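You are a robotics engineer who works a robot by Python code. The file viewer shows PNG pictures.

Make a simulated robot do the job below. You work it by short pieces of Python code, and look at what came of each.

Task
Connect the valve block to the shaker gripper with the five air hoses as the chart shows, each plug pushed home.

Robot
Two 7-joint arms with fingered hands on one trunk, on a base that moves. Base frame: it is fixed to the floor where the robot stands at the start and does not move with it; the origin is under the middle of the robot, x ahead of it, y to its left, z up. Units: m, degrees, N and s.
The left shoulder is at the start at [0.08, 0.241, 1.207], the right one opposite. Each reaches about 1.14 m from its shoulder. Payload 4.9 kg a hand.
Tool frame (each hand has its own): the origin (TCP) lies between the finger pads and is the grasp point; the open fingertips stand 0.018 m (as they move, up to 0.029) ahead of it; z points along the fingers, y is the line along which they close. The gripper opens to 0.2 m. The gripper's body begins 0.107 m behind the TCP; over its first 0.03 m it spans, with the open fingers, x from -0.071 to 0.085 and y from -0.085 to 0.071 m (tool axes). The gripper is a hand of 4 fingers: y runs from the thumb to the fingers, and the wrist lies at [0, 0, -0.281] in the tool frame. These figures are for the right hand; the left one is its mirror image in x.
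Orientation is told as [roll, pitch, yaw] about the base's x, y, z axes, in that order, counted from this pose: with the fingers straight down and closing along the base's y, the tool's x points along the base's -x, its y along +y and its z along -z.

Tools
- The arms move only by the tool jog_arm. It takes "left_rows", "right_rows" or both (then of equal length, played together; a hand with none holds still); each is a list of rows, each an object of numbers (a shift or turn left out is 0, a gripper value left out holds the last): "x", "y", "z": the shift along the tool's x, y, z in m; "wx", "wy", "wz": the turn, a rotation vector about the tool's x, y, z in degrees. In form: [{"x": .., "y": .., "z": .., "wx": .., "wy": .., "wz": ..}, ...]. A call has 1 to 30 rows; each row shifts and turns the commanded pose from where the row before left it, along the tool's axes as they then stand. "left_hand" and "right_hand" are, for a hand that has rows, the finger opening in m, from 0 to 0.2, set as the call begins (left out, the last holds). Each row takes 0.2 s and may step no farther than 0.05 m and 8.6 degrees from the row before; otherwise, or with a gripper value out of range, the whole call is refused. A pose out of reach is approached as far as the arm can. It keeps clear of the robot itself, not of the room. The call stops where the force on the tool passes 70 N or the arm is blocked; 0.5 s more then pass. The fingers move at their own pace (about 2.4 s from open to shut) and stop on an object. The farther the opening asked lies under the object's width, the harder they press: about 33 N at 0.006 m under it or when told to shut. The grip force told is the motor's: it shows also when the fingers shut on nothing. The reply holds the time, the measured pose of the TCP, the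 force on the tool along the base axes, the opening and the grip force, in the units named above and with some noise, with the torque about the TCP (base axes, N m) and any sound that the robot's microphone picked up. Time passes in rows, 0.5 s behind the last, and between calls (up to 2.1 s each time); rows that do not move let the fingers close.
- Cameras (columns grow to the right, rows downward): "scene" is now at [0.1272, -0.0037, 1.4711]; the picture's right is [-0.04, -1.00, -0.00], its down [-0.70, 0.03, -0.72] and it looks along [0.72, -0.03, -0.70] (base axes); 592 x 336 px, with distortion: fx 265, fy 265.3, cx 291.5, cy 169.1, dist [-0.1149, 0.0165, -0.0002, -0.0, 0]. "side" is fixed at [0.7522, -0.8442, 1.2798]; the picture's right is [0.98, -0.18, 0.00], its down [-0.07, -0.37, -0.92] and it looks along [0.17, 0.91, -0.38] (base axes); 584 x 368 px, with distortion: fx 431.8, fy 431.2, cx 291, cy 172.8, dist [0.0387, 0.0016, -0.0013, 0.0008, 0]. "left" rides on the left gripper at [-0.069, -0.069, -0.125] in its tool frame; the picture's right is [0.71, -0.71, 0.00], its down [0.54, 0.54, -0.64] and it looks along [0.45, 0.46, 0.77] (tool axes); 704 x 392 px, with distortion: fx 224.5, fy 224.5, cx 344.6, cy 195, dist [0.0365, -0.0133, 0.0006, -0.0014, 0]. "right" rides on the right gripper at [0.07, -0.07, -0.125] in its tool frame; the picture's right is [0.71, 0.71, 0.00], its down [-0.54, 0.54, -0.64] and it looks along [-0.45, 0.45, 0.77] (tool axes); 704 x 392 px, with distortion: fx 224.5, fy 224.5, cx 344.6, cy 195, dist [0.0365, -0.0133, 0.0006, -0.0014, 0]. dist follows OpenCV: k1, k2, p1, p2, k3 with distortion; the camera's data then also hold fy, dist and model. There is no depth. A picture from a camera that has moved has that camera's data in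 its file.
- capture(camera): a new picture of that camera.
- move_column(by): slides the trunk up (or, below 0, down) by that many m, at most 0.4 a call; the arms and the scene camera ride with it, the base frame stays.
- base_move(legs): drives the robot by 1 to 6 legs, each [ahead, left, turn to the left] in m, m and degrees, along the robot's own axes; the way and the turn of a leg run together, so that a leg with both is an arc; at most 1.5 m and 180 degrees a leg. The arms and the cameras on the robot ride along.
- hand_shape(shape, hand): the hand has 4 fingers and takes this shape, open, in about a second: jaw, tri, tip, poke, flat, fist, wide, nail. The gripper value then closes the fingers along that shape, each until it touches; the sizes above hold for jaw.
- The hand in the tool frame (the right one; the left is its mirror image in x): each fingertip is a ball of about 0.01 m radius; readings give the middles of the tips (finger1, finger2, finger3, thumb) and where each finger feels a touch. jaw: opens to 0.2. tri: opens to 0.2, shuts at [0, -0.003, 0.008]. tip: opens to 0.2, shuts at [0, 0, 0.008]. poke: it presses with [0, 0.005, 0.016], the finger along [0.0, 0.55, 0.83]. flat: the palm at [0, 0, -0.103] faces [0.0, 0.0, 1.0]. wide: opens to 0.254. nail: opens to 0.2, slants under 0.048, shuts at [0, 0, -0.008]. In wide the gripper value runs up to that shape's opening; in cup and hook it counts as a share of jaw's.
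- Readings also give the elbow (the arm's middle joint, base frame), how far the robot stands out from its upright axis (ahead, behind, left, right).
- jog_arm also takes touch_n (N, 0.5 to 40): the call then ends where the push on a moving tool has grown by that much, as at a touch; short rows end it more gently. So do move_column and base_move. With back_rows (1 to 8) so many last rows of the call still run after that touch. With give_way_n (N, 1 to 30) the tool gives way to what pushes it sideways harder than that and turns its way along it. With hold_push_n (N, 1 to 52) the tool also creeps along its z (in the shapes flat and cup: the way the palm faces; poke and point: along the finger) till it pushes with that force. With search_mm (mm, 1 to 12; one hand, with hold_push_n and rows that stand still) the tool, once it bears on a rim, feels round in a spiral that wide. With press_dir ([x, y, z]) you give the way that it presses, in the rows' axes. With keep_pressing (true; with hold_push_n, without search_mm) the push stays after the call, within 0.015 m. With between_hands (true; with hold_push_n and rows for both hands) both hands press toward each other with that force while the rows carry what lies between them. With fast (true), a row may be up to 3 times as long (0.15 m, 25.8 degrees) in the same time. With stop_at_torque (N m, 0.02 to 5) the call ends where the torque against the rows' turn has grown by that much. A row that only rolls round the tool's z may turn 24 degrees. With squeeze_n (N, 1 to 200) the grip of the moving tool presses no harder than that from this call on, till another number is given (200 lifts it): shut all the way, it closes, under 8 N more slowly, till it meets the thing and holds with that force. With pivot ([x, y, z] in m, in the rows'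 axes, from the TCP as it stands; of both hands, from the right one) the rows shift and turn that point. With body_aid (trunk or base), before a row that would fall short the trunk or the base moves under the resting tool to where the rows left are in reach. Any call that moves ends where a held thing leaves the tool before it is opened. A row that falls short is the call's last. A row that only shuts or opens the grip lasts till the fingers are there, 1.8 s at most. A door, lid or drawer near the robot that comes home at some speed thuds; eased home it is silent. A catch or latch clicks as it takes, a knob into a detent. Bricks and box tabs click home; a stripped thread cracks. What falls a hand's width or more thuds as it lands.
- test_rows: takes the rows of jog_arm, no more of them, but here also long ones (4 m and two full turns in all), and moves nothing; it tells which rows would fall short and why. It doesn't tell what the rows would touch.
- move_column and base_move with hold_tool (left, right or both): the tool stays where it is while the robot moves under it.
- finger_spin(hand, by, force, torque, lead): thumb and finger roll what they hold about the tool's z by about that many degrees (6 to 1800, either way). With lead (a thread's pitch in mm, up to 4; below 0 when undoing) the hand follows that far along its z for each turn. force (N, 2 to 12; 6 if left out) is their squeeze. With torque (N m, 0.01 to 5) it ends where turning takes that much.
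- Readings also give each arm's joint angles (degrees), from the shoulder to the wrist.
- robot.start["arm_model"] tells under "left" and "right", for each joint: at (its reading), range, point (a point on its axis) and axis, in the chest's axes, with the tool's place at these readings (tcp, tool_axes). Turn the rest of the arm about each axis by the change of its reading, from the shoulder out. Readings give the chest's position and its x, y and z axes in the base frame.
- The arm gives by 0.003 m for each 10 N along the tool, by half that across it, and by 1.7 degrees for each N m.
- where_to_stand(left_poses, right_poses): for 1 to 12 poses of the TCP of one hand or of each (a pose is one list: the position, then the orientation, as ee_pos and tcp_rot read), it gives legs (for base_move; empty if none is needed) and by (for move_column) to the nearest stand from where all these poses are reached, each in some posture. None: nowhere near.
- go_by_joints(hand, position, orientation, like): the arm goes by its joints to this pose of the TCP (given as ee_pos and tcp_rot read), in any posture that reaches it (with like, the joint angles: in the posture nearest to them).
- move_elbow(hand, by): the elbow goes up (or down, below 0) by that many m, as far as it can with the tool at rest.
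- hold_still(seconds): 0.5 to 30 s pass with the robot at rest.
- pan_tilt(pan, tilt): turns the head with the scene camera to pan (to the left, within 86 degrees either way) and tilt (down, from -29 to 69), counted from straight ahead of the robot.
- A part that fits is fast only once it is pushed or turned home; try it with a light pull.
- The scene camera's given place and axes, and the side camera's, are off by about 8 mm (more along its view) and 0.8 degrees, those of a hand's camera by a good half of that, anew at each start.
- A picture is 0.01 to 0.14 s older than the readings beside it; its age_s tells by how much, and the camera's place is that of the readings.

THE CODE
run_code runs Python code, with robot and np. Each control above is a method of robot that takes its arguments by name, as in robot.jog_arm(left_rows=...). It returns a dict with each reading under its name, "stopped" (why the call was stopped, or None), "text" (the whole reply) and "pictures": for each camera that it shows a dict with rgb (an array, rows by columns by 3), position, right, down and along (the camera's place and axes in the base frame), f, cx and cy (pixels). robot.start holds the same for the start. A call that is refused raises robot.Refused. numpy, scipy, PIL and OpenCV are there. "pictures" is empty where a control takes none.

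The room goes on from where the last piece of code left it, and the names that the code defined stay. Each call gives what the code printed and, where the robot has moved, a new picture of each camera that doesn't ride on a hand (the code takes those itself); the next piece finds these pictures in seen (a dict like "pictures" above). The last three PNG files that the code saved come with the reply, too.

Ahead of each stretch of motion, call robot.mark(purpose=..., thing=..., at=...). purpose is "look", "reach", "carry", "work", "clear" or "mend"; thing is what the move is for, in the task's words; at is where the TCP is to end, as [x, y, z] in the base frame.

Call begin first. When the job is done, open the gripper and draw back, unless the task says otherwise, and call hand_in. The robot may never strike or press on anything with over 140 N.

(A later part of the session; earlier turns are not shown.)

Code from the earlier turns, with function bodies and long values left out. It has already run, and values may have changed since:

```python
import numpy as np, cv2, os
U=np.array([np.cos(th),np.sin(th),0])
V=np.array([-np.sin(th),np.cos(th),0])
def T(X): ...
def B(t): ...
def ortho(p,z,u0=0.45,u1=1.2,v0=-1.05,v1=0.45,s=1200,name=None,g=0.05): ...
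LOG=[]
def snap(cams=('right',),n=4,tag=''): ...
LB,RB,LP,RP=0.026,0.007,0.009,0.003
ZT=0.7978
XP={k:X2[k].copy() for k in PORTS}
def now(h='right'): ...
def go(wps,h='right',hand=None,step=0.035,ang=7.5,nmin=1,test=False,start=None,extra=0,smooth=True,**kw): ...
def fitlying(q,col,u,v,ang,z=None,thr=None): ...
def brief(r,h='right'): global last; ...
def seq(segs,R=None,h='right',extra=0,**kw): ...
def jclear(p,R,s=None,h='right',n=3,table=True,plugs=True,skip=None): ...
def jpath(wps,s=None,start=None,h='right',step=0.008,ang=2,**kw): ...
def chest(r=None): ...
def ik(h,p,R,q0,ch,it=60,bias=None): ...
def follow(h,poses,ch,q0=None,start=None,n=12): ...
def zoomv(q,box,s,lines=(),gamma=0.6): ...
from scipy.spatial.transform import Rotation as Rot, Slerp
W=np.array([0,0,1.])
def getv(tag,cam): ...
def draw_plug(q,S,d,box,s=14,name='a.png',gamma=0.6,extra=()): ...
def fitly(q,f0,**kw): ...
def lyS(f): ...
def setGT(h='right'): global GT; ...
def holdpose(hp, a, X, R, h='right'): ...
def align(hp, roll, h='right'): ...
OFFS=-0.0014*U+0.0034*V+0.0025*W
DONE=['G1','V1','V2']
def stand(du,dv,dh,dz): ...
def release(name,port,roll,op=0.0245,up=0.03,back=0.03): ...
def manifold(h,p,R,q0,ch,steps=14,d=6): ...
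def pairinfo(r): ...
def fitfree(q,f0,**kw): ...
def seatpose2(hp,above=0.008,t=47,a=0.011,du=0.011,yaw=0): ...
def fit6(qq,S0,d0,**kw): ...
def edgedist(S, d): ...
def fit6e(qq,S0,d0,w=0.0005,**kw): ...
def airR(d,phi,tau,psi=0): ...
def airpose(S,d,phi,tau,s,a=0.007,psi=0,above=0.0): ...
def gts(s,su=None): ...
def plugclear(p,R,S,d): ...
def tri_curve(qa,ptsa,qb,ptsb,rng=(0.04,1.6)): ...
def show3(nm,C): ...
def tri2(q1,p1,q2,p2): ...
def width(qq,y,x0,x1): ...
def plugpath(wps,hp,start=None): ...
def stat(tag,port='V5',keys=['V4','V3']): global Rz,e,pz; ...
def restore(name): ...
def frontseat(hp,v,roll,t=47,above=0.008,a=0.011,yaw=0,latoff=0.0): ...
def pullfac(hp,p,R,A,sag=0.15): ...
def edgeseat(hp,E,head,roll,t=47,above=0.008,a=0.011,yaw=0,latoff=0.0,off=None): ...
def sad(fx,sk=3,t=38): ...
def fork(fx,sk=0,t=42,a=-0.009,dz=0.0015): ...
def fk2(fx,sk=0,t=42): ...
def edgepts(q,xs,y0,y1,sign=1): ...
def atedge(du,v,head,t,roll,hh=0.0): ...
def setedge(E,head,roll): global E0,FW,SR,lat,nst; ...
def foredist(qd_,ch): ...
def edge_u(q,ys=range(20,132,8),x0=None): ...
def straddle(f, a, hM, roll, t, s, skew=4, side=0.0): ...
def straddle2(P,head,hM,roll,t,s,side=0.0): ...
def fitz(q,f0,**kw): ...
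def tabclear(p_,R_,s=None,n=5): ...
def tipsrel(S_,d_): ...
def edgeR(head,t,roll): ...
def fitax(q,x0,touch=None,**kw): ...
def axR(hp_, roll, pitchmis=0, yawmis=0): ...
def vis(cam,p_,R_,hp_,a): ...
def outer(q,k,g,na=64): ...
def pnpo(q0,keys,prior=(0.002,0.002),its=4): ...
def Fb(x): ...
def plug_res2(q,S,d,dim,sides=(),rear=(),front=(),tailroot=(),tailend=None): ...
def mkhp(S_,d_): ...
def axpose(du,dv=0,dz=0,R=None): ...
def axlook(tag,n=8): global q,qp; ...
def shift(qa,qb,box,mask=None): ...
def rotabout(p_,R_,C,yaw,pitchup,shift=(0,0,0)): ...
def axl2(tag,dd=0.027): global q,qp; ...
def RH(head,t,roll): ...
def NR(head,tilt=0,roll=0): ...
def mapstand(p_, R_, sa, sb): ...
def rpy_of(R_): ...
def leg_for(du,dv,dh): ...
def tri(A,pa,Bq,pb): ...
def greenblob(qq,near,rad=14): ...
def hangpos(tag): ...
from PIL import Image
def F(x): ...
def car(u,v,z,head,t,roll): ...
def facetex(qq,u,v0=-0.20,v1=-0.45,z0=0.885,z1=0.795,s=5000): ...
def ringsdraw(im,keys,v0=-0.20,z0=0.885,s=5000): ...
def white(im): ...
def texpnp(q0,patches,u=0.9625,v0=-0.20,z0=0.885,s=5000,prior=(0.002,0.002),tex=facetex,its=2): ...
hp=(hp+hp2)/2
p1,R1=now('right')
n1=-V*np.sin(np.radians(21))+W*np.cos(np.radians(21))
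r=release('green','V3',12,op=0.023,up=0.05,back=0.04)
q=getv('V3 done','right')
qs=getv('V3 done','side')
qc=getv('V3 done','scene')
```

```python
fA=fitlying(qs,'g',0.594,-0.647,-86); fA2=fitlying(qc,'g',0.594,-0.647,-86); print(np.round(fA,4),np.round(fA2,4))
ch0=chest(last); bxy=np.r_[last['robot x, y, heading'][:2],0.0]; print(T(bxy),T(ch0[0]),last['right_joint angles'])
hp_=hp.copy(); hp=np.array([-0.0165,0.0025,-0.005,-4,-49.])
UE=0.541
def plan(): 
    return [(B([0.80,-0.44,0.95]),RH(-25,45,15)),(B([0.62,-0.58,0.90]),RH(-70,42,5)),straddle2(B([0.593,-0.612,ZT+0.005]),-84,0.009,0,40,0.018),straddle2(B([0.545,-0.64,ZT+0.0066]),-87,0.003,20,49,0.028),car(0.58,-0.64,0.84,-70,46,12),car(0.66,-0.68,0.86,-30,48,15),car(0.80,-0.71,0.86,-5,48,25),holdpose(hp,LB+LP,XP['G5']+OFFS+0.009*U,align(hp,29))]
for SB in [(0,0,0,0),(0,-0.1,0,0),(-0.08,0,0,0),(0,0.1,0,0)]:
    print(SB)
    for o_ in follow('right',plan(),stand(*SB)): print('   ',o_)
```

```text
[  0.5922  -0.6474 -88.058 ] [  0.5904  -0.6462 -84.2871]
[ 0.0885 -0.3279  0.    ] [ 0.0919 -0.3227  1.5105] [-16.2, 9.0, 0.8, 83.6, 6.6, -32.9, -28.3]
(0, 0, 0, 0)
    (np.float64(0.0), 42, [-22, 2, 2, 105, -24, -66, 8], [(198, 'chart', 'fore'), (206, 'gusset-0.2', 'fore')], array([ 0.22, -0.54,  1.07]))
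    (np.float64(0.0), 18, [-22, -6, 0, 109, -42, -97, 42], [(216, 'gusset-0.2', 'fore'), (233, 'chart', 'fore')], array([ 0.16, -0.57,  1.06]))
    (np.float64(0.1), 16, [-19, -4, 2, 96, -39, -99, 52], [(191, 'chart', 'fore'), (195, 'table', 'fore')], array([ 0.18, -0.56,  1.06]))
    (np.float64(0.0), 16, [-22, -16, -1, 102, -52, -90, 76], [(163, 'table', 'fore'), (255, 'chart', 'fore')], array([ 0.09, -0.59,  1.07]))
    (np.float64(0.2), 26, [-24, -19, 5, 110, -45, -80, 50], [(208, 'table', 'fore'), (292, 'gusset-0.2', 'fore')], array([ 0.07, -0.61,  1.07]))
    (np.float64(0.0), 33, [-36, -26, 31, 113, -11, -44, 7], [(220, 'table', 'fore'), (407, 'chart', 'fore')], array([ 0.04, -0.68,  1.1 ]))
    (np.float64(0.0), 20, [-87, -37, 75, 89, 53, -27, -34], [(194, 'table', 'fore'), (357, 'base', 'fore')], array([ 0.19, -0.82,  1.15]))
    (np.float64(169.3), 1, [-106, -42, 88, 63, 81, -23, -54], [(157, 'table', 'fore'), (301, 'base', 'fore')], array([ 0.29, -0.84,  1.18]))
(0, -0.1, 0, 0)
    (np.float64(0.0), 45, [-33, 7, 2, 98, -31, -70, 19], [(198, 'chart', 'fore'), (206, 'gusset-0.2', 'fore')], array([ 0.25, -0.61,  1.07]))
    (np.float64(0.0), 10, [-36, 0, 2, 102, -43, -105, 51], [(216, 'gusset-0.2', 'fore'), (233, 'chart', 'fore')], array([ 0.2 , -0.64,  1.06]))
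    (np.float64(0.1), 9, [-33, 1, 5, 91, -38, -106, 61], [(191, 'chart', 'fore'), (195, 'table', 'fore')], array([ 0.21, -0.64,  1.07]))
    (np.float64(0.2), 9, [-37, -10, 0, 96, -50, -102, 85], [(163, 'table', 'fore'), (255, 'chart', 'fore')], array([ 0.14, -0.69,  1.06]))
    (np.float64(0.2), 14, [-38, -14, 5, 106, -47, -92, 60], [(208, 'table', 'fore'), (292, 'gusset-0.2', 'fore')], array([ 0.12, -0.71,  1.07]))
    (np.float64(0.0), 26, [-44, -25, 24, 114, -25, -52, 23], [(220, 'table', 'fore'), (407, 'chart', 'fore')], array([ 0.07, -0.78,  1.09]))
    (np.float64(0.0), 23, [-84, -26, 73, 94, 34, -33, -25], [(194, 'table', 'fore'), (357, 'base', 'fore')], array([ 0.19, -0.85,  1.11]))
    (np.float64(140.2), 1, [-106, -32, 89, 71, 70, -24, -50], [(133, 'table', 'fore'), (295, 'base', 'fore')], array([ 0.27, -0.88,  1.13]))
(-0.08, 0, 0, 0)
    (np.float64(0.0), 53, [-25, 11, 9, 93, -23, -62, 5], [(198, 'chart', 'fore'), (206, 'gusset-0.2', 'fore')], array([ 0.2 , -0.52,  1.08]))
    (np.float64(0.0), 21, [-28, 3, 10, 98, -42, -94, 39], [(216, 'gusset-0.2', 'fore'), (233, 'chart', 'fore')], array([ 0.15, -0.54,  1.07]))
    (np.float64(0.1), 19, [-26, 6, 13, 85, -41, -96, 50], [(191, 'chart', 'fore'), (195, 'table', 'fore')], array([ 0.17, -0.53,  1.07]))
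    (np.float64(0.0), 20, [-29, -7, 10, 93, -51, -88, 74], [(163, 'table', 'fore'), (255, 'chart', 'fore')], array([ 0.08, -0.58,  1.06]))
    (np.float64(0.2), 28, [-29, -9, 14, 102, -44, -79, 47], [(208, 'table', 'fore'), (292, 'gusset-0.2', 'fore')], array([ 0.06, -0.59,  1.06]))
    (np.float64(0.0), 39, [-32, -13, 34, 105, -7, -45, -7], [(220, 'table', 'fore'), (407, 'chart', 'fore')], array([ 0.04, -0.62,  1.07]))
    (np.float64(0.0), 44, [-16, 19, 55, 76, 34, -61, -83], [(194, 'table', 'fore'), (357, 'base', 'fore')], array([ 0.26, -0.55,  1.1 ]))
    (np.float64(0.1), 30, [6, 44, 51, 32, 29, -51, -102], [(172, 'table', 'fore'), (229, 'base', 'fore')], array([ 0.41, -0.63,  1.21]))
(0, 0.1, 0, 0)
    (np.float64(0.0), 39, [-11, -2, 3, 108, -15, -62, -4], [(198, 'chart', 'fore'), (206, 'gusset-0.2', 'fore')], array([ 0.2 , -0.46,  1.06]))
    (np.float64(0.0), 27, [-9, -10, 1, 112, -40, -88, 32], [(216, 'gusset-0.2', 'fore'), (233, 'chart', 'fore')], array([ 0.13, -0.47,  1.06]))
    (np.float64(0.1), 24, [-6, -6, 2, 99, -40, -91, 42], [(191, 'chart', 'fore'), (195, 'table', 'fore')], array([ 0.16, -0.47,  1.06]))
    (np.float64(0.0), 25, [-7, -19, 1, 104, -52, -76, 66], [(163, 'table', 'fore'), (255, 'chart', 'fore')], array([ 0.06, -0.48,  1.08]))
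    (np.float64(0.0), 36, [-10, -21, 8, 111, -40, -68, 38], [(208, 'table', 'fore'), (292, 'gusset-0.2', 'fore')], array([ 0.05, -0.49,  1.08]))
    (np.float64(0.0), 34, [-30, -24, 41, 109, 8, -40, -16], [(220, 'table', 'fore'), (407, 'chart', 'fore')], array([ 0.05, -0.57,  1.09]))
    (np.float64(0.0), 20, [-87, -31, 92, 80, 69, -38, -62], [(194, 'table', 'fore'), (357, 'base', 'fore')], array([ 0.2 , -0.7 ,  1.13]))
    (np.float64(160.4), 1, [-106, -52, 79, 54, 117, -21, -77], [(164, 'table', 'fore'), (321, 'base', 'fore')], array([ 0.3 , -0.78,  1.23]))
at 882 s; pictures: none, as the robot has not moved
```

```python
def longrows(wps,start=None,n=3):
    p0,R0=now('right') if start is None else start; rows=[]
    for p,R in wps:
        sl=Slerp([0,1],Rot.from_matrix([R0,R])); pa,Ra=p0,R0
        for s in np.linspace(0,1,n+1)[1:]:
            pb,Rb=p0+s*(p-p0),sl(s).as_matrix(); d=Ra.T@(pb-pa); wv=Rot.from_matrix(Ra.T@Rb).as_rotvec(degrees=True)
            rows.append(dict(x=float(d[0]),y=float(d[1]),z=float(d[2]),wx=float(wv[0]),wy=float(wv[1]),wz=float(wv[2]))); pa,Ra=pb,Rb
        p0,R0=p,R
    return rows
print(robot.test_rows(right_rows=longrows(plan()))['text'])
pf=plan()[-1]
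for m_ in manifold('right',*pf,ik('right',*pf,[-30,20,10,60,20,-30,-20],ch0)[0],ch0,steps=8,d=15)[::2]: print(m_)
for r_ in LOG:
    if r_.get('heard') and 'snap' in str(r_['heard']): print(r_['time_s'],np.round(T(r_['right_ee_pos']),3),r_['right_joint angles'],np.round(T(np.r_[r_['robot x, y, heading'][:2],0]),3),r_['robot x, y, heading'][2],r_['chest position'][2])
```

```text
every row is in reach
right fingertips at the last pose, as now bent (base frame): [[1.157, -0.163, 0.854], [1.179, -0.163, 0.874], [1.194, -0.185, 0.859], [1.171, -0.185, 0.839]]
(48, [59, 37, -74, 59, 84, -29, -67], [0.34, -0.78, 1.16])
(55, [52, 29, -51, 59, 71, -38, -71], [0.34, -0.73, 1.13])
(57, [40, 25, -28, 59, 62, -45, -75], [0.35, -0.69, 1.12])
(57, [26, 23, -3, 59, 54, -51, -80], [0.36, -0.65, 1.12])
(57, [11, 24, 21, 59, 46, -56, -85], [0.38, -0.62, 1.12])
(55, [-1, 28, 45, 59, 37, -60, -91], [0.4, -0.59, 1.13])
(50, [-10, 35, 68, 59, 26, -65, -100], [0.44, -0.55, 1.15])
(46, [-13, 44, 89, 59, 12, -69, -111], [0.48, -0.53, 1.19])
(39, [-11, 55, 108, 59, -3, -70, -124], [0.53, -0.53, 1.24])
167.8 [ 0.931 -0.546  0.848] [36.9, 65.9, -94.0, 96.6, 39.1, -94.0, -32.2] [ 0.165 -0.354  0.   ] 28.6 1.3116
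306.5 [ 0.941 -0.257  0.858] [25.6, 17.6, -58.5, 100.4, 11.7, -46.0, 2.8] [ 0.165 -0.354  0.   ] 28.6 1.3096
338.4 [ 0.945 -0.29   0.857] [25.7, 15.2, -60.1, 101.9, -7.0, -47.6, 16.7] [ 0.165 -0.354  0.   ] 28.6 1.3081
373.4 [ 0.943 -0.592  0.859] [47.7, 8.1, -38.7, 107.5, 38.1, -61.8, -44.9] [ 0.165 -0.354  0.   ] 28.6 1.3094
498.3 [ 0.947 -0.634  0.861] [80.5, 24.1, -91.3, 84.9, 48.4, -29.0, -37.6] [ 0.165 -0.354  0.   ] 28.6 1.4927
533.1 [ 0.949 -0.67   0.859] [83.2, 31.2, -103.2, 80.2, 61.9, -7.1, -47.4] [ 0.165 -0.354  0.   ] 28.6 1.4928
633.9 [ 0.945 -0.413  0.86 ] [61.8, 12.2, -89.5, 83.7, -16.8, -19.1, 18.9] [ 0.165 -0.354  0.   ] 28.6 1.4904
759.1 [ 0.94  -0.365  0.852] [-72.7, 8.7, 52.6, 69.7, -104.8, -22.1, -26.3] [ 0.165 -0.354  0.   ] 28.6 1.4929
876.2 [ 0.946 -0.332  0.86 ] [-15.3, 16.3, 0.2, 67.1, 10.0, -24.0, -32.0] [ 0.089 -0.328  0.   ] 28.5 1.5101
at 882 s; pictures: scene, side
```

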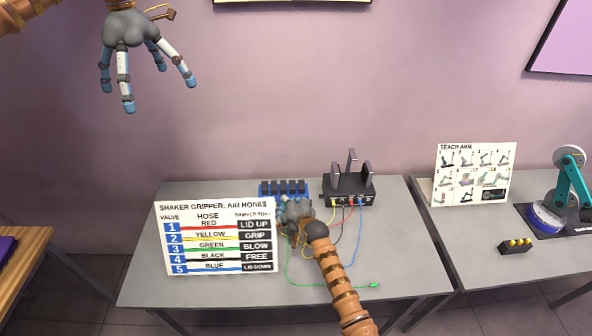

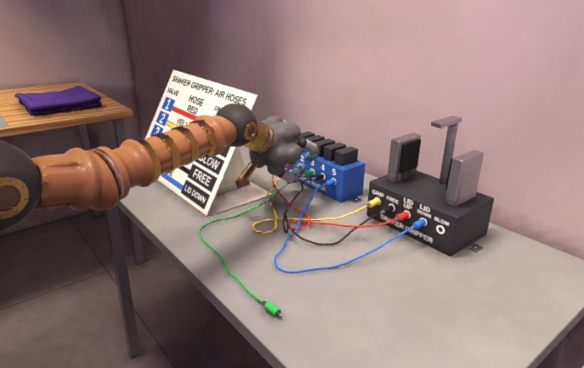

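```python
fA=(0.5925,-0.647,-86.5); S0,d0=lyS(fA); P0=S0+0.0065*d0-0.0004*W
wh=straddle2(P0+0.020*W,-86.5,0.008,2,42,0.028)
wps=[(B([0.84,-0.40,0.945]),RH(-14,48,18)),(B([0.70,-0.54,0.935]),RH(-55,44,8)),(B([0.61,-0.635,0.885]),RH(-83,42,2)),wh]
print(jpath(wps,0.025)); print(follow('right',wps,chest(last))[-1]); go(wps,step=0.028,ang=6.5,test=True)
robot.mark(purpose='reach',thing='second green hose plug',at=straddle2(P0,-86.5,0.008,2,42,0.028)[0].tolist())
r=go(wps,hand=0.028,step=0.028,ang=6.5)
o=snap(['right','side'],4,'gA h1'); q=getv('gA h1','right'); qs=getv('gA h1','side')
f=fitlying(q,'g',0.5925,-0.647,-86.5); print(np.round(f,4))
S,d=lyS(f); draw_plug(q,S,d,(324,90,388,160),s=10)
Image.fromarray(cv2.resize(q['rgb'],None,fx=2,fy=2,interpolation=cv2.INTER_CUBIC)).save('c.png')
```

```text
[(14.9, 'table', 'LR2', 1.0), (15.7, 'chart', 'palm', 0.03), (33.6, 'plugV4', 'LR2', 0.02), (41.4, 'valve', 'UR2', 0.02), (44.0, 'plugV3', 'LR2', 0.02)]
(np.float64(0.0), 13, [-19, -5, 4, 100, -42, -100, 51], [(211, 'table', 'fore'), (212, 'chart', 'fore')], array([ 0.17, -0.57,  1.06]))
18 every row is in reach
right fingertips at the last pose, as now bent (base frame): [[0.84, -0.274, 0.833], [0.851, -0.293, 0.853], [0.826, -0.31, 0.851], [0.815, -0.29, 0.832]]
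t 885.9 stop None | T [ 0.5924 -0.6472  0.849 ] rpy [34.0, -26.9, -112.4] F [0.3 0.3 0.4] M [0.03 0.01 0.01] open 0.0281 grip 0.1 q [-17.9, -4.9, 3.1, 100.3, -42.0, -100.2, 51.4] elb [ 0.17 -0.57  1.06] {"right joints allow a turn about the tool's z of": [120.0, -220.0], 'stops so far': 1}
 settled [ 0.5919 -0.6478  0.8501] err [ 0.2 -0.6  1.2] [-0.17  0.09 -0.2 ]
[  0.5955  -0.6599 -85.3001]
at 886 s; pictures: scene, side, a.png, c.png
```

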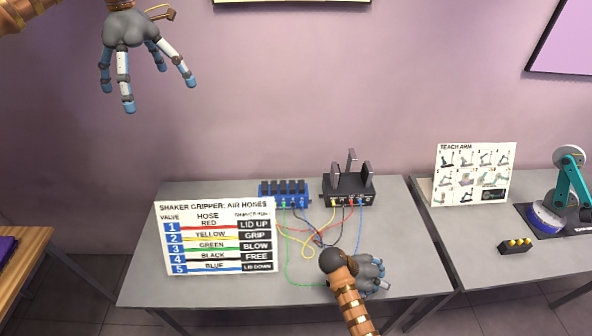

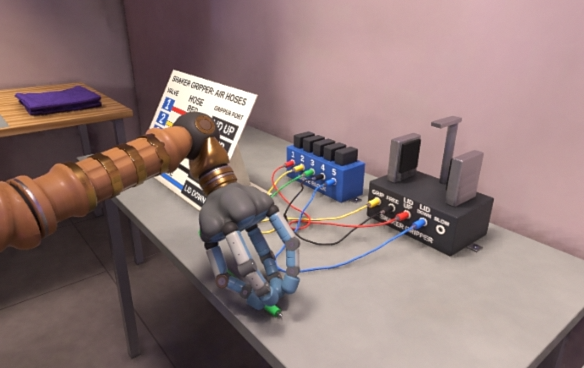

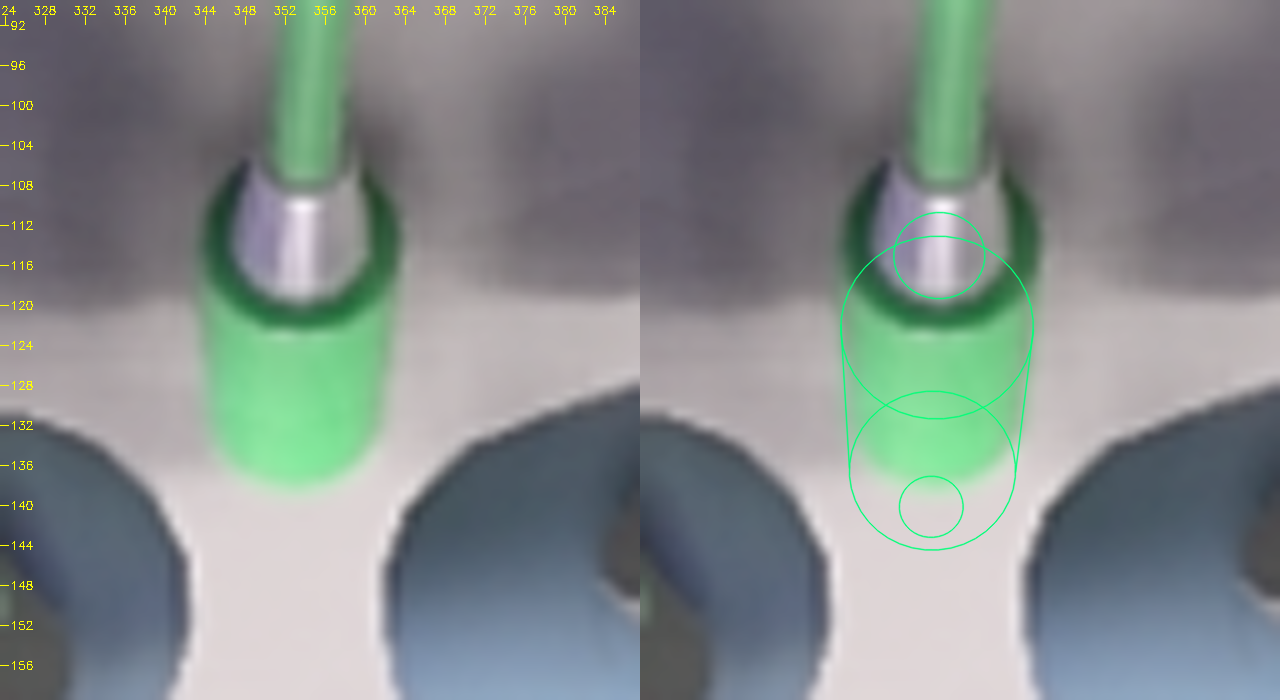

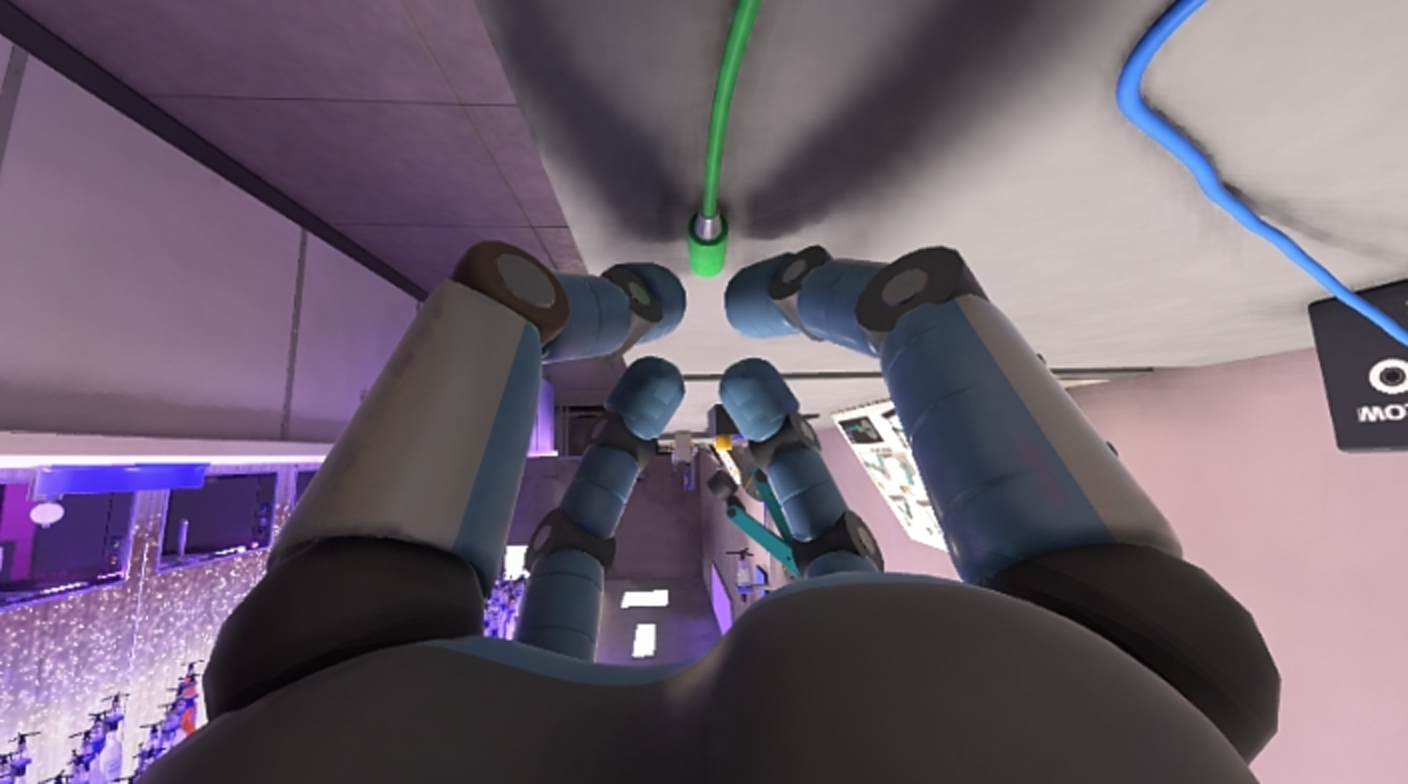

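```python
kw=dict(rear=[(343.6,114),(345.3,118.7),(349,121.7),(353.7,122.7),(358.5,121.5),(362.2,118),(363.7,113.3),(361,106.5),(346.3,106.8)],front=[(344.8,133),(348,137.3),(353,138.7),(358,137),(361.3,132.5)],sides=[(343.7,124),(362.8,124)],tailend=(353.9,105))
f=fitly(q,(0.594,-0.647,-86),**kw); S,d=lyS(f)
Sz,dz_=fitz(q,(0.594,-0.635,-86),**kw)
draw_plug(q,S,d,(324,90,388,160),s=10)
print(edge_u(q))
Image.fromarray(ortho(q,ZT,0.50,0.66,-0.78,-0.50,s=4000,g=0.02)).save('b.png')
```

```text
fit [  0.5944  -0.6469 -85.5333] res [ 0.    0.07 -0.11 -0.2  -0.35 -0.43 -0.37 -0.32 -0.05  0.32  0.1   0.15  0.65  0.7   0.47  0.17  0.07 -0.31]
S [ 0.5935 -0.6345  0.8045] yaw -85.5 pitch 1.3 [ 0.02  0.05 -0.07 -0.11 -0.19 -0.23 -0.21 -0.23 -0.01  0.39  0.16 -0.02  0.23  0.22  0.05 -0.    0.05 -0.7  -0.08  0.22]
[0.551  0.5502 0.5435 0.5436 0.5408 0.5394 0.5376 0.5433 0.5448 0.5449 0.5448 0.5448 0.5449 0.5447]
at 886 s; pictures: a.png, b.png
```

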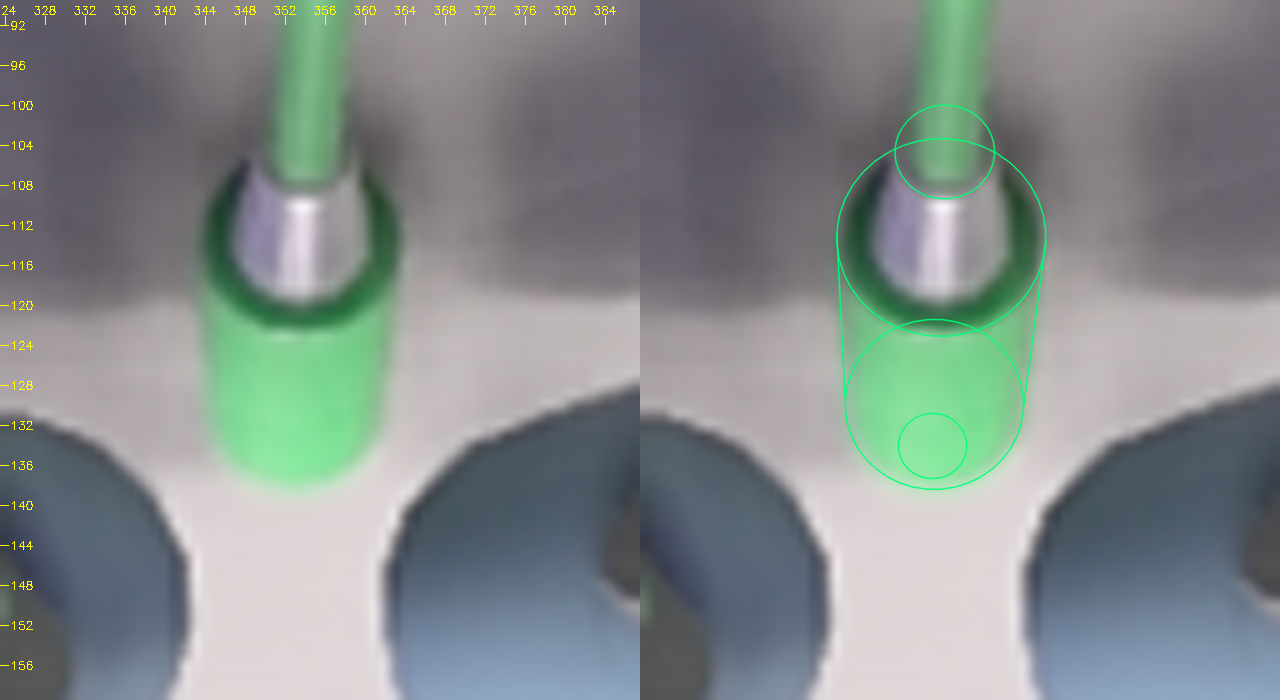

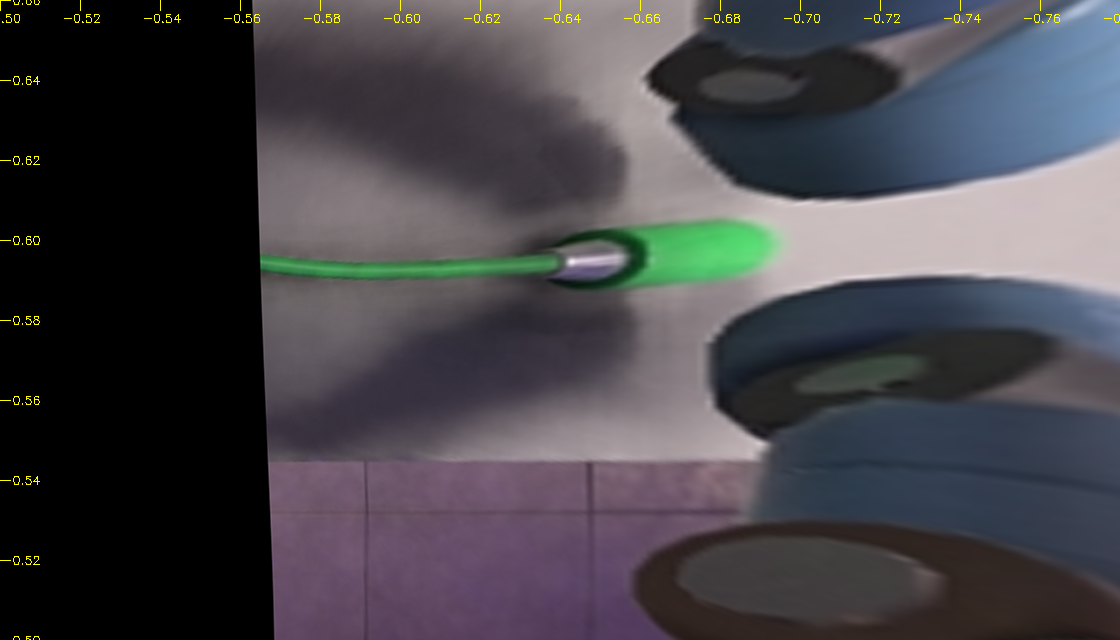

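```python
UE=0.5448
S0,d0=lyS(f); P0=S0+0.0065*d0-0.0004*W
w1=straddle2(P0+0.004*W,-85.5,0.008,2,42,0.028); w2=straddle2(P0,-85.5,0.007,2,42,0.028); print(tabclear(*w2,0.0252,4))
r=go([w1,w2],step=0.005,ang=3,touch_n=4); pairinfo(r)
snap(['right'],4,'gA s1'); q=getv('gA s1','right'); tipsrel(S0,d0)
draw_plug(q,S0,d0,(324,116,388,190),s=10)
```

```text
[('LR2', -3.9), ('LL2', -2.1), ('LR1', 1.1), ('LL1', 3.5)]
t 887.9 stop stopped in row 6 (right hand): the force on the tool changed by as much as was asked; the commanded pose now lies on the row's line, as far along as the tool got | T [ 0.5954 -0.6472  0.8276] rpy [33.8, -26.5, -111.0] F [ 0.1 -0.2  3.5] M [-0.01  0.05  0.02] open 0.0293 grip 0.0 q [-17.8, -5.2, 3.1, 97.7, -41.6, -96.9, 52.4] elb [ 0.17 -0.57  1.06] {'right_touch': [None, None, None, [0.0062, -0.023, 0.018]], "right joints allow a turn about the tool's z of": [120.0, -220.0], 'stops so far': 1, 'stopped in row 6 (right hand)': "the force on the tool changed by as much as was asked; the commanded pose now lies on the row's line, as far along as the tool got"}
 settled [ 0.5949 -0.6475  0.8279] err [ 1.2 -0.3 -0. ] [ 0.08 -0.05  0.19]
[[-17.3, 17.3, -7.5], [16.5, 16.8, -7.8], [16.5, -17.7, -8.3], [-14.7, -15.1, -7.8]] [None, None, None, [-20.6, -11.9, -18.0]] pair 32.5
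  tip along 5.7 left 18.2 up 6.6
  tip along 31.1 left 17.1 up 29.0
  tip along 31.5 left -17.4 up 27.3
  tip along 7.9 left -14.2 up 6.9 | touch along 10.3 radial 11.4 at [ 0.5837 -0.6451  0.8003]
at 888 s; pictures: scene, side, a.png
```

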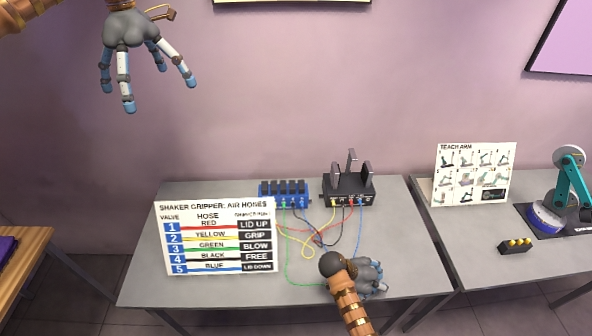

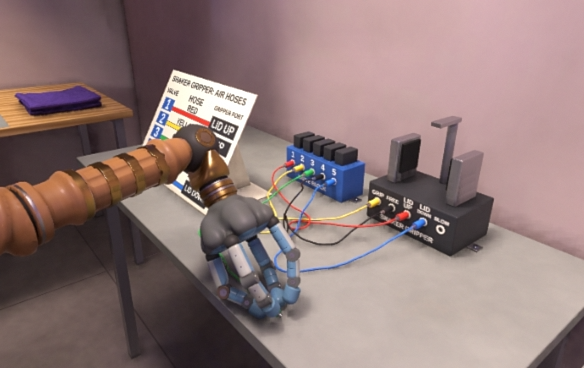

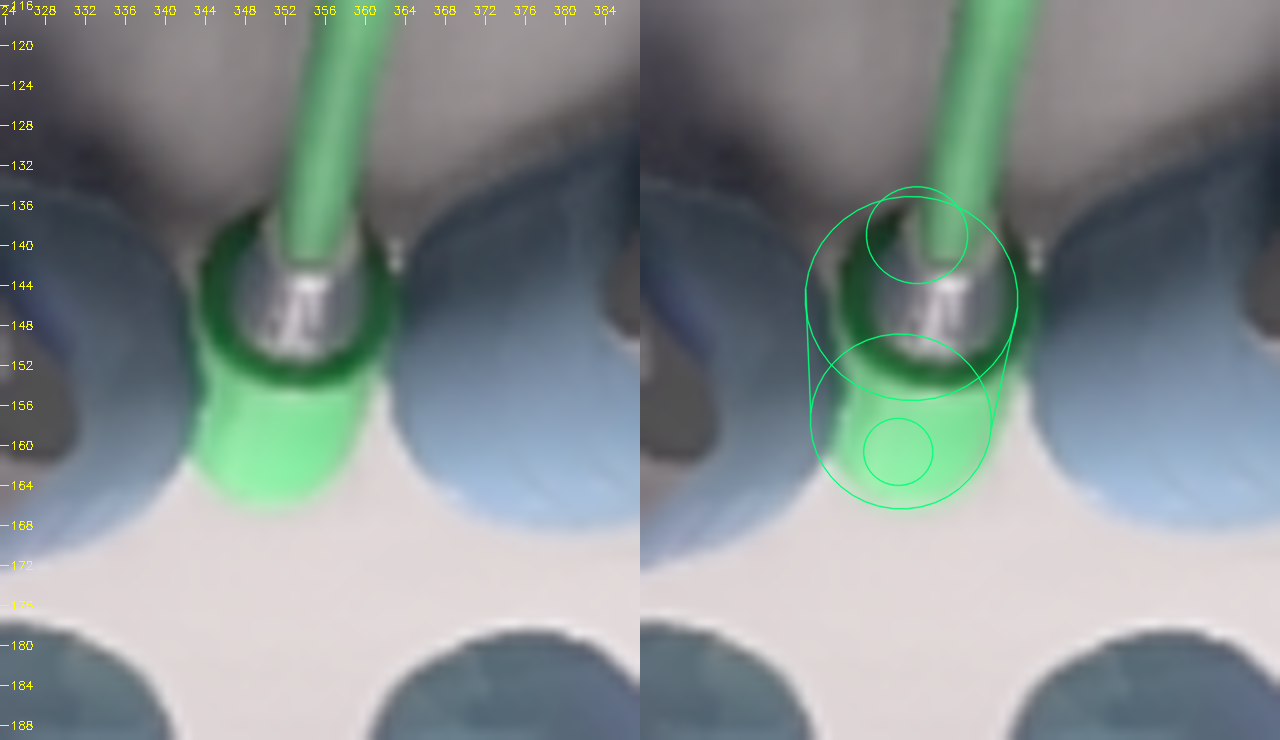

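```python
r=seq([((0,0,-2.5),2),((0,0,0),3)],right_hand=0.0125,squeeze_n=7); pairinfo(r)
snap(['right'],4,'gA s2'); q=getv('gA s2','right'); setGT()
Image.fromarray(zoomv(q,(324,120,388,190),14)).save('a.png')
```

```text
t 889.4 T [ 0.5961 -0.6473  0.8281] [33.8, -26.5, -111.0] F [0.1 0.  1.4] M [-0.02 -0.01  0.  ] open 0.0187 grip 5.4 stop None heard None
   touch [[12.9, -3.2, 12.2], None, None, [5.3, -13.2, 10.6]] tips [[15.7, 2.4, 6.3], [0.5, 13.9, 5.5], [-12.8, 0.2, 5.6], [0.1, -16.0, 5.6]]
   > stops so far: 1
[[-9.4, 12.8, -6.3], [9.5, 10.2, -5.5], [9.2, -8.9, -5.6], [-11.4, -11.2, -5.6]] [[-11.4, 6.9, -12.2], None, None, [-13.1, -5.6, -10.6]] pair 24.1
at 889 s; pictures: scene, side, a.png
```

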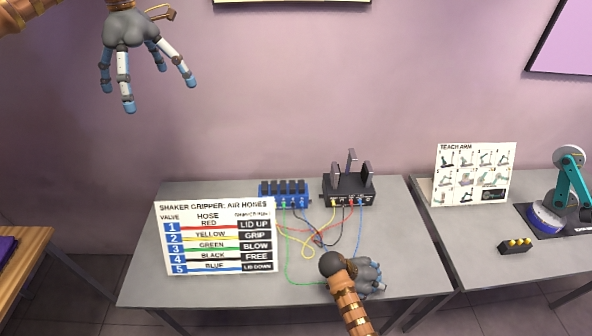

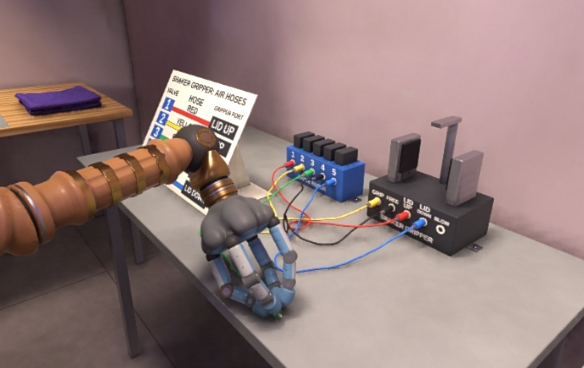

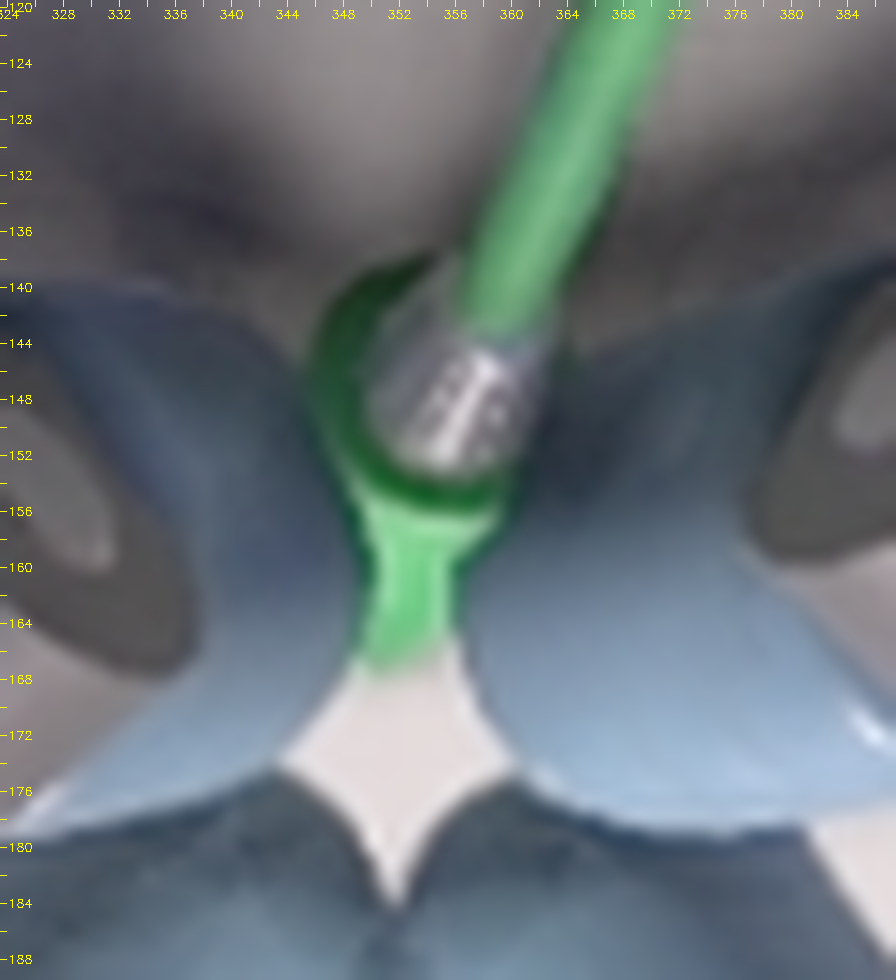

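```python
r=seq([((0,0,-4.5),3)],extra=1,touch_n=9); pairinfo(r)
snap(['right'],4,'gA s3'); q=getv('gA s3','right'); setGT()
Image.fromarray(zoomv(q,(324,120,388,190),14)).save('a.png')
```

```text
t 890.5 T [ 0.5947 -0.6453  0.8253] [33.9, -26.5, -110.9] F [-2.9 -0.6  9. ] M [0.01 0.08 0.02] open 0.0171 grip 6.8 stop None heard None
   touch [[10.9, -0.2, 10.4], None, None, [4.1, -11.0, 7.9]] tips [[15.1, 3.9, 5.5], [0.1, 12.7, 5.1], [-11.0, 0.0, 5.1], [0.0, -12.8, 5.1]]
   > stops so far: 1
[[-7.9, 13.4, -5.5], [8.9, 9.1, -5.1], [7.8, -7.8, -5.1], [-9.1, -9.1, -5.1]] [[-7.8, 7.6, -10.4], None, None, [-10.7, -4.9, -7.9]] pair 22.5
at 891 s; pictures: scene, side, a.png
```

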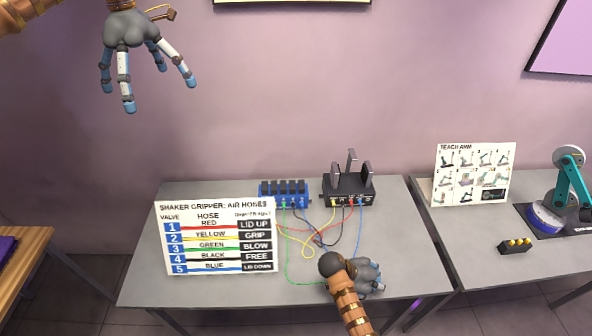

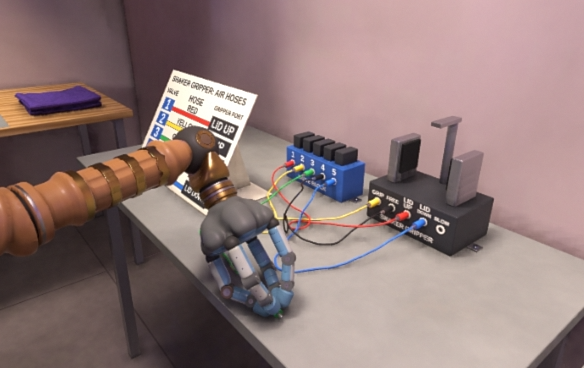

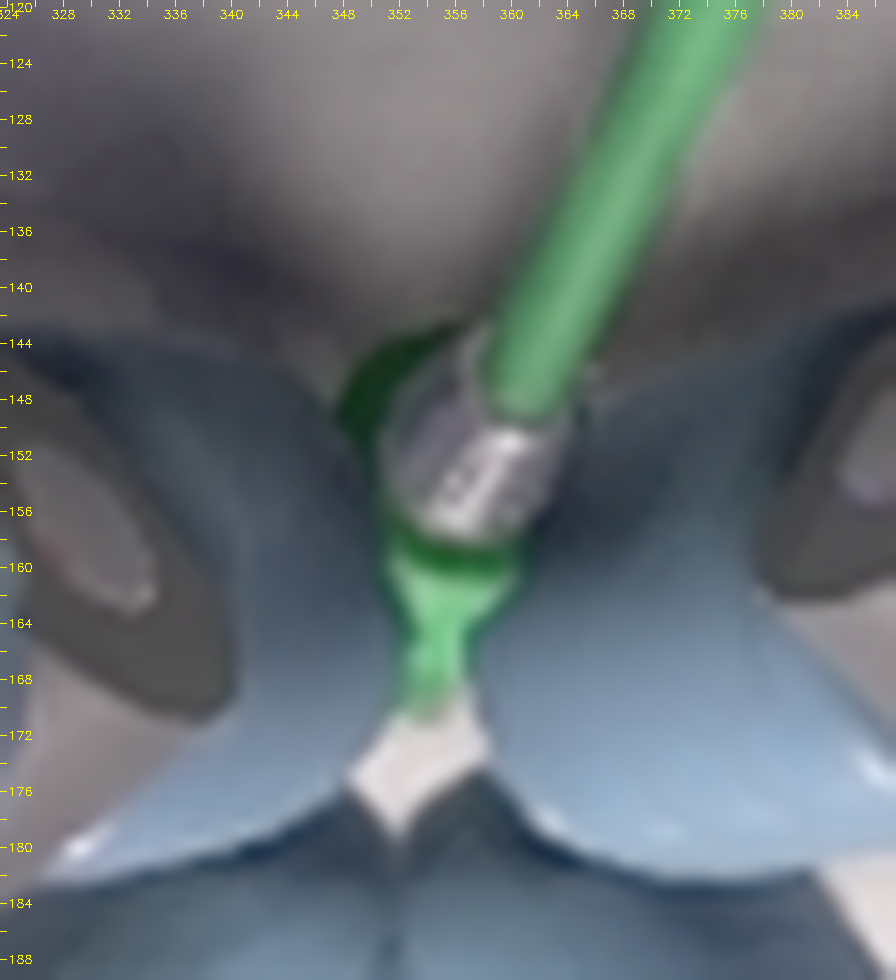

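```python
kw=dict(rear=[(347.5,150),(349.5,145),(353.5,142.7),(352,159.5),(356.5,160.8),(360,160)],front=[(353,171.3)],tailroot=[(351,152),(352.3,156),(356.5,158.5),(361,157),(364,152.5)],tailend=(361,146))
f=fitly(q,(0.596,-0.647,-92),**kw)
f=(f[0],-0.647,f[2]); p1,R1=now('right')
wf=fork(f,sk=-88-f[2],t=42,a=-0.009); print(np.round(T(wf[0]-p1)*1000,1),tabclear(*wf,0.017*0.9,4))
wa=(p1+B([0,0.002,0.005]),R1); wb=(wf[0]+B([0,0,0.005]),wf[1])
robot.mark(purpose='carry',thing='second green hose plug to the table edge',at=(wf[0]-0.044*U).tolist())
r=go([wa,wb,wf],hand=0.018,step=0.004,ang=3,touch_n=12); pairinfo(r)
snap(['right'],4,'gA s4'); q=getv('gA s4','right'); setGT()
Image.fromarray(zoomv(q,(324,120,388,190),14)).save('a.png')
```

```text
fit [  0.5968  -0.6486 -93.4846] res [-0.08  0.09 -0.26 -0.01 -0.42 -1.04  0.63 -0.44  0.22  0.44 -0.33 -0.28 -0.23 -0.32]
[ 4.1 16.5  1.3] [('LR2', 2.3), ('LL2', 2.3), ('LL1', 5.6), ('LR1', 5.6)]
t 892.6 stop None | T [ 0.6009 -0.628   0.8256] rpy [32.2, -27.8, -112.8] F [-2.2  0.4  7.9] M [0.07 0.01 0.03] open 0.0187 grip 0.0 q [-18.2, -1.9, 2.2, 94.2, -40.8, -100.8, 54.2] elb [ 0.19 -0.56  1.06] {'right_touch': [[0.0175, -0.0055, 0.0109], None, None, [0.0062, -0.0157, 0.0122]], "right joints allow a turn about the tool's z of": [110.0, -220.0], 'stops so far': 1}
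 settled [ 0.5989 -0.6288  0.8271] err [0.6 0.4 0.9] [ 0.38 -0.02 -0.  ]
[[-13.9, 15.4, -8.9], [13.0, 11.9, -7.6], [13.5, -13.6, -8.4], [-13.1, -12.8, -7.4]] [[-16.3, 8.5, -10.9], None, None, [-15.5, -6.7, -12.2]] pair 28.3
at 893 s; pictures: scene, side, a.png
```

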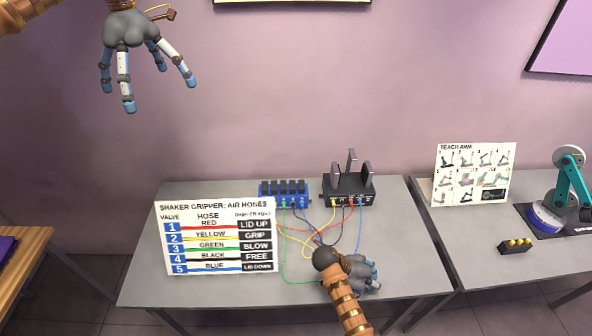

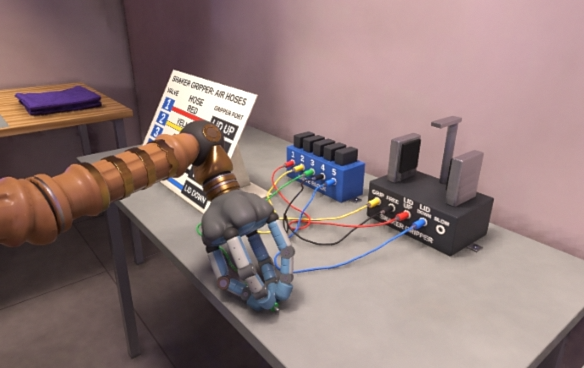

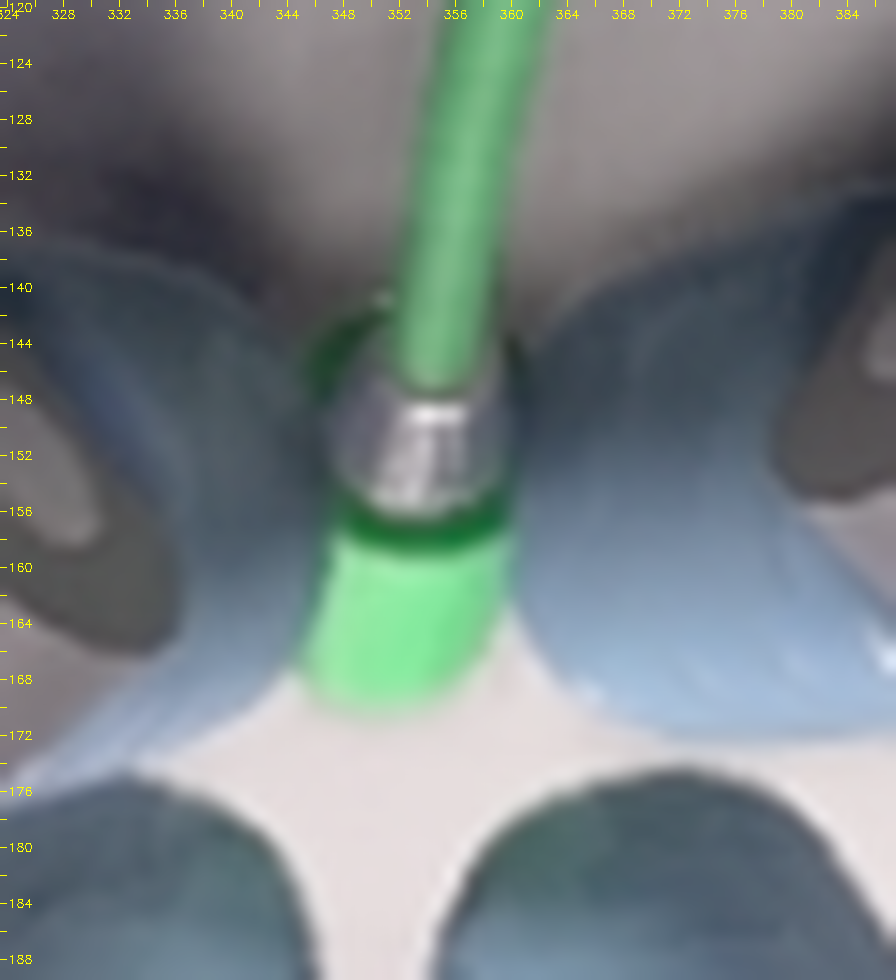

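```python
kw=dict(rear=[(345,145.5),(347.5,142),(350.5,140.8),(348.3,157.7),(353,159.2),(358,158.2),(361,144.5)],front=[(344.7,166.5),(347.5,169.5),(351.5,170.3),(356,168.3),(359,163.5)],tailroot=[(347,150),(348.5,154.5),(353.3,156.7),(358,155),(360,150)],tailend=(354.6,144.3))
f=fitly(q,(0.599,-0.635,-92),**kw); S,d=lyS(f); tipsrel(S,d)
Sz,dz_=fitz(q,(0.599,-0.625,-92),**kw); tipsrel(Sz,dz_)
snap(['side'],4,'gA s4'); qs=getv('gA s4','side')
Image.fromarray(ortho(qs,ZT+0.004,0.50,0.75,-0.75,-0.28,s=2400)).save('b.png')
draw_plug(q,Sz,dz_,(324,116,388,190),s=10)
```

```text
fit [  0.5995  -0.635  -90.1731] res [-0.23  0.41  0.28 -0.44 -0.45 -0.39 -0.06 -0.1   0.81  0.94  0.4  -0.07 -0.47 -0.01  0.11  0.   -0.29  0.09 -0.08]
  tip along 1.8 left 14.6 up 6.5 | touch along 1.6 radial 8.4 at [ 0.6072 -0.6236  0.8082]
  tip along 21.2 left 11.8 up 25.3
  tip along 23.0 left -13.7 up 25.0
  tip along 2.5 left -13.6 up 8.1 | touch along 3.6 radial 8.1 at [ 0.592  -0.6256  0.8077]
S [ 0.5996 -0.6228  0.8044] yaw -90.2 pitch 1.3 [-0.2   0.46  0.35 -0.28 -0.26 -0.23  0.   -0.42  0.35  0.43 -0.02 -0.18 -0.44  0.1   0.27  0.12 -0.25  0.08 -0.48 -0.09  0.23]
  tip along 1.1 left 14.5 up 6.9 | touch along 0.9 radial 8.4 at [ 0.6072 -0.6236  0.8082]
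  tip along 20.9 left 11.7 up 25.7
  tip along 22.8 left -13.8 up 25.4
  tip along 1.8 left -13.7 up 8.5 | touch along 2.9 radial 8.2 at [ 0.592  -0.6256  0.8077]
at 893 s; pictures: b.png, a.png
```

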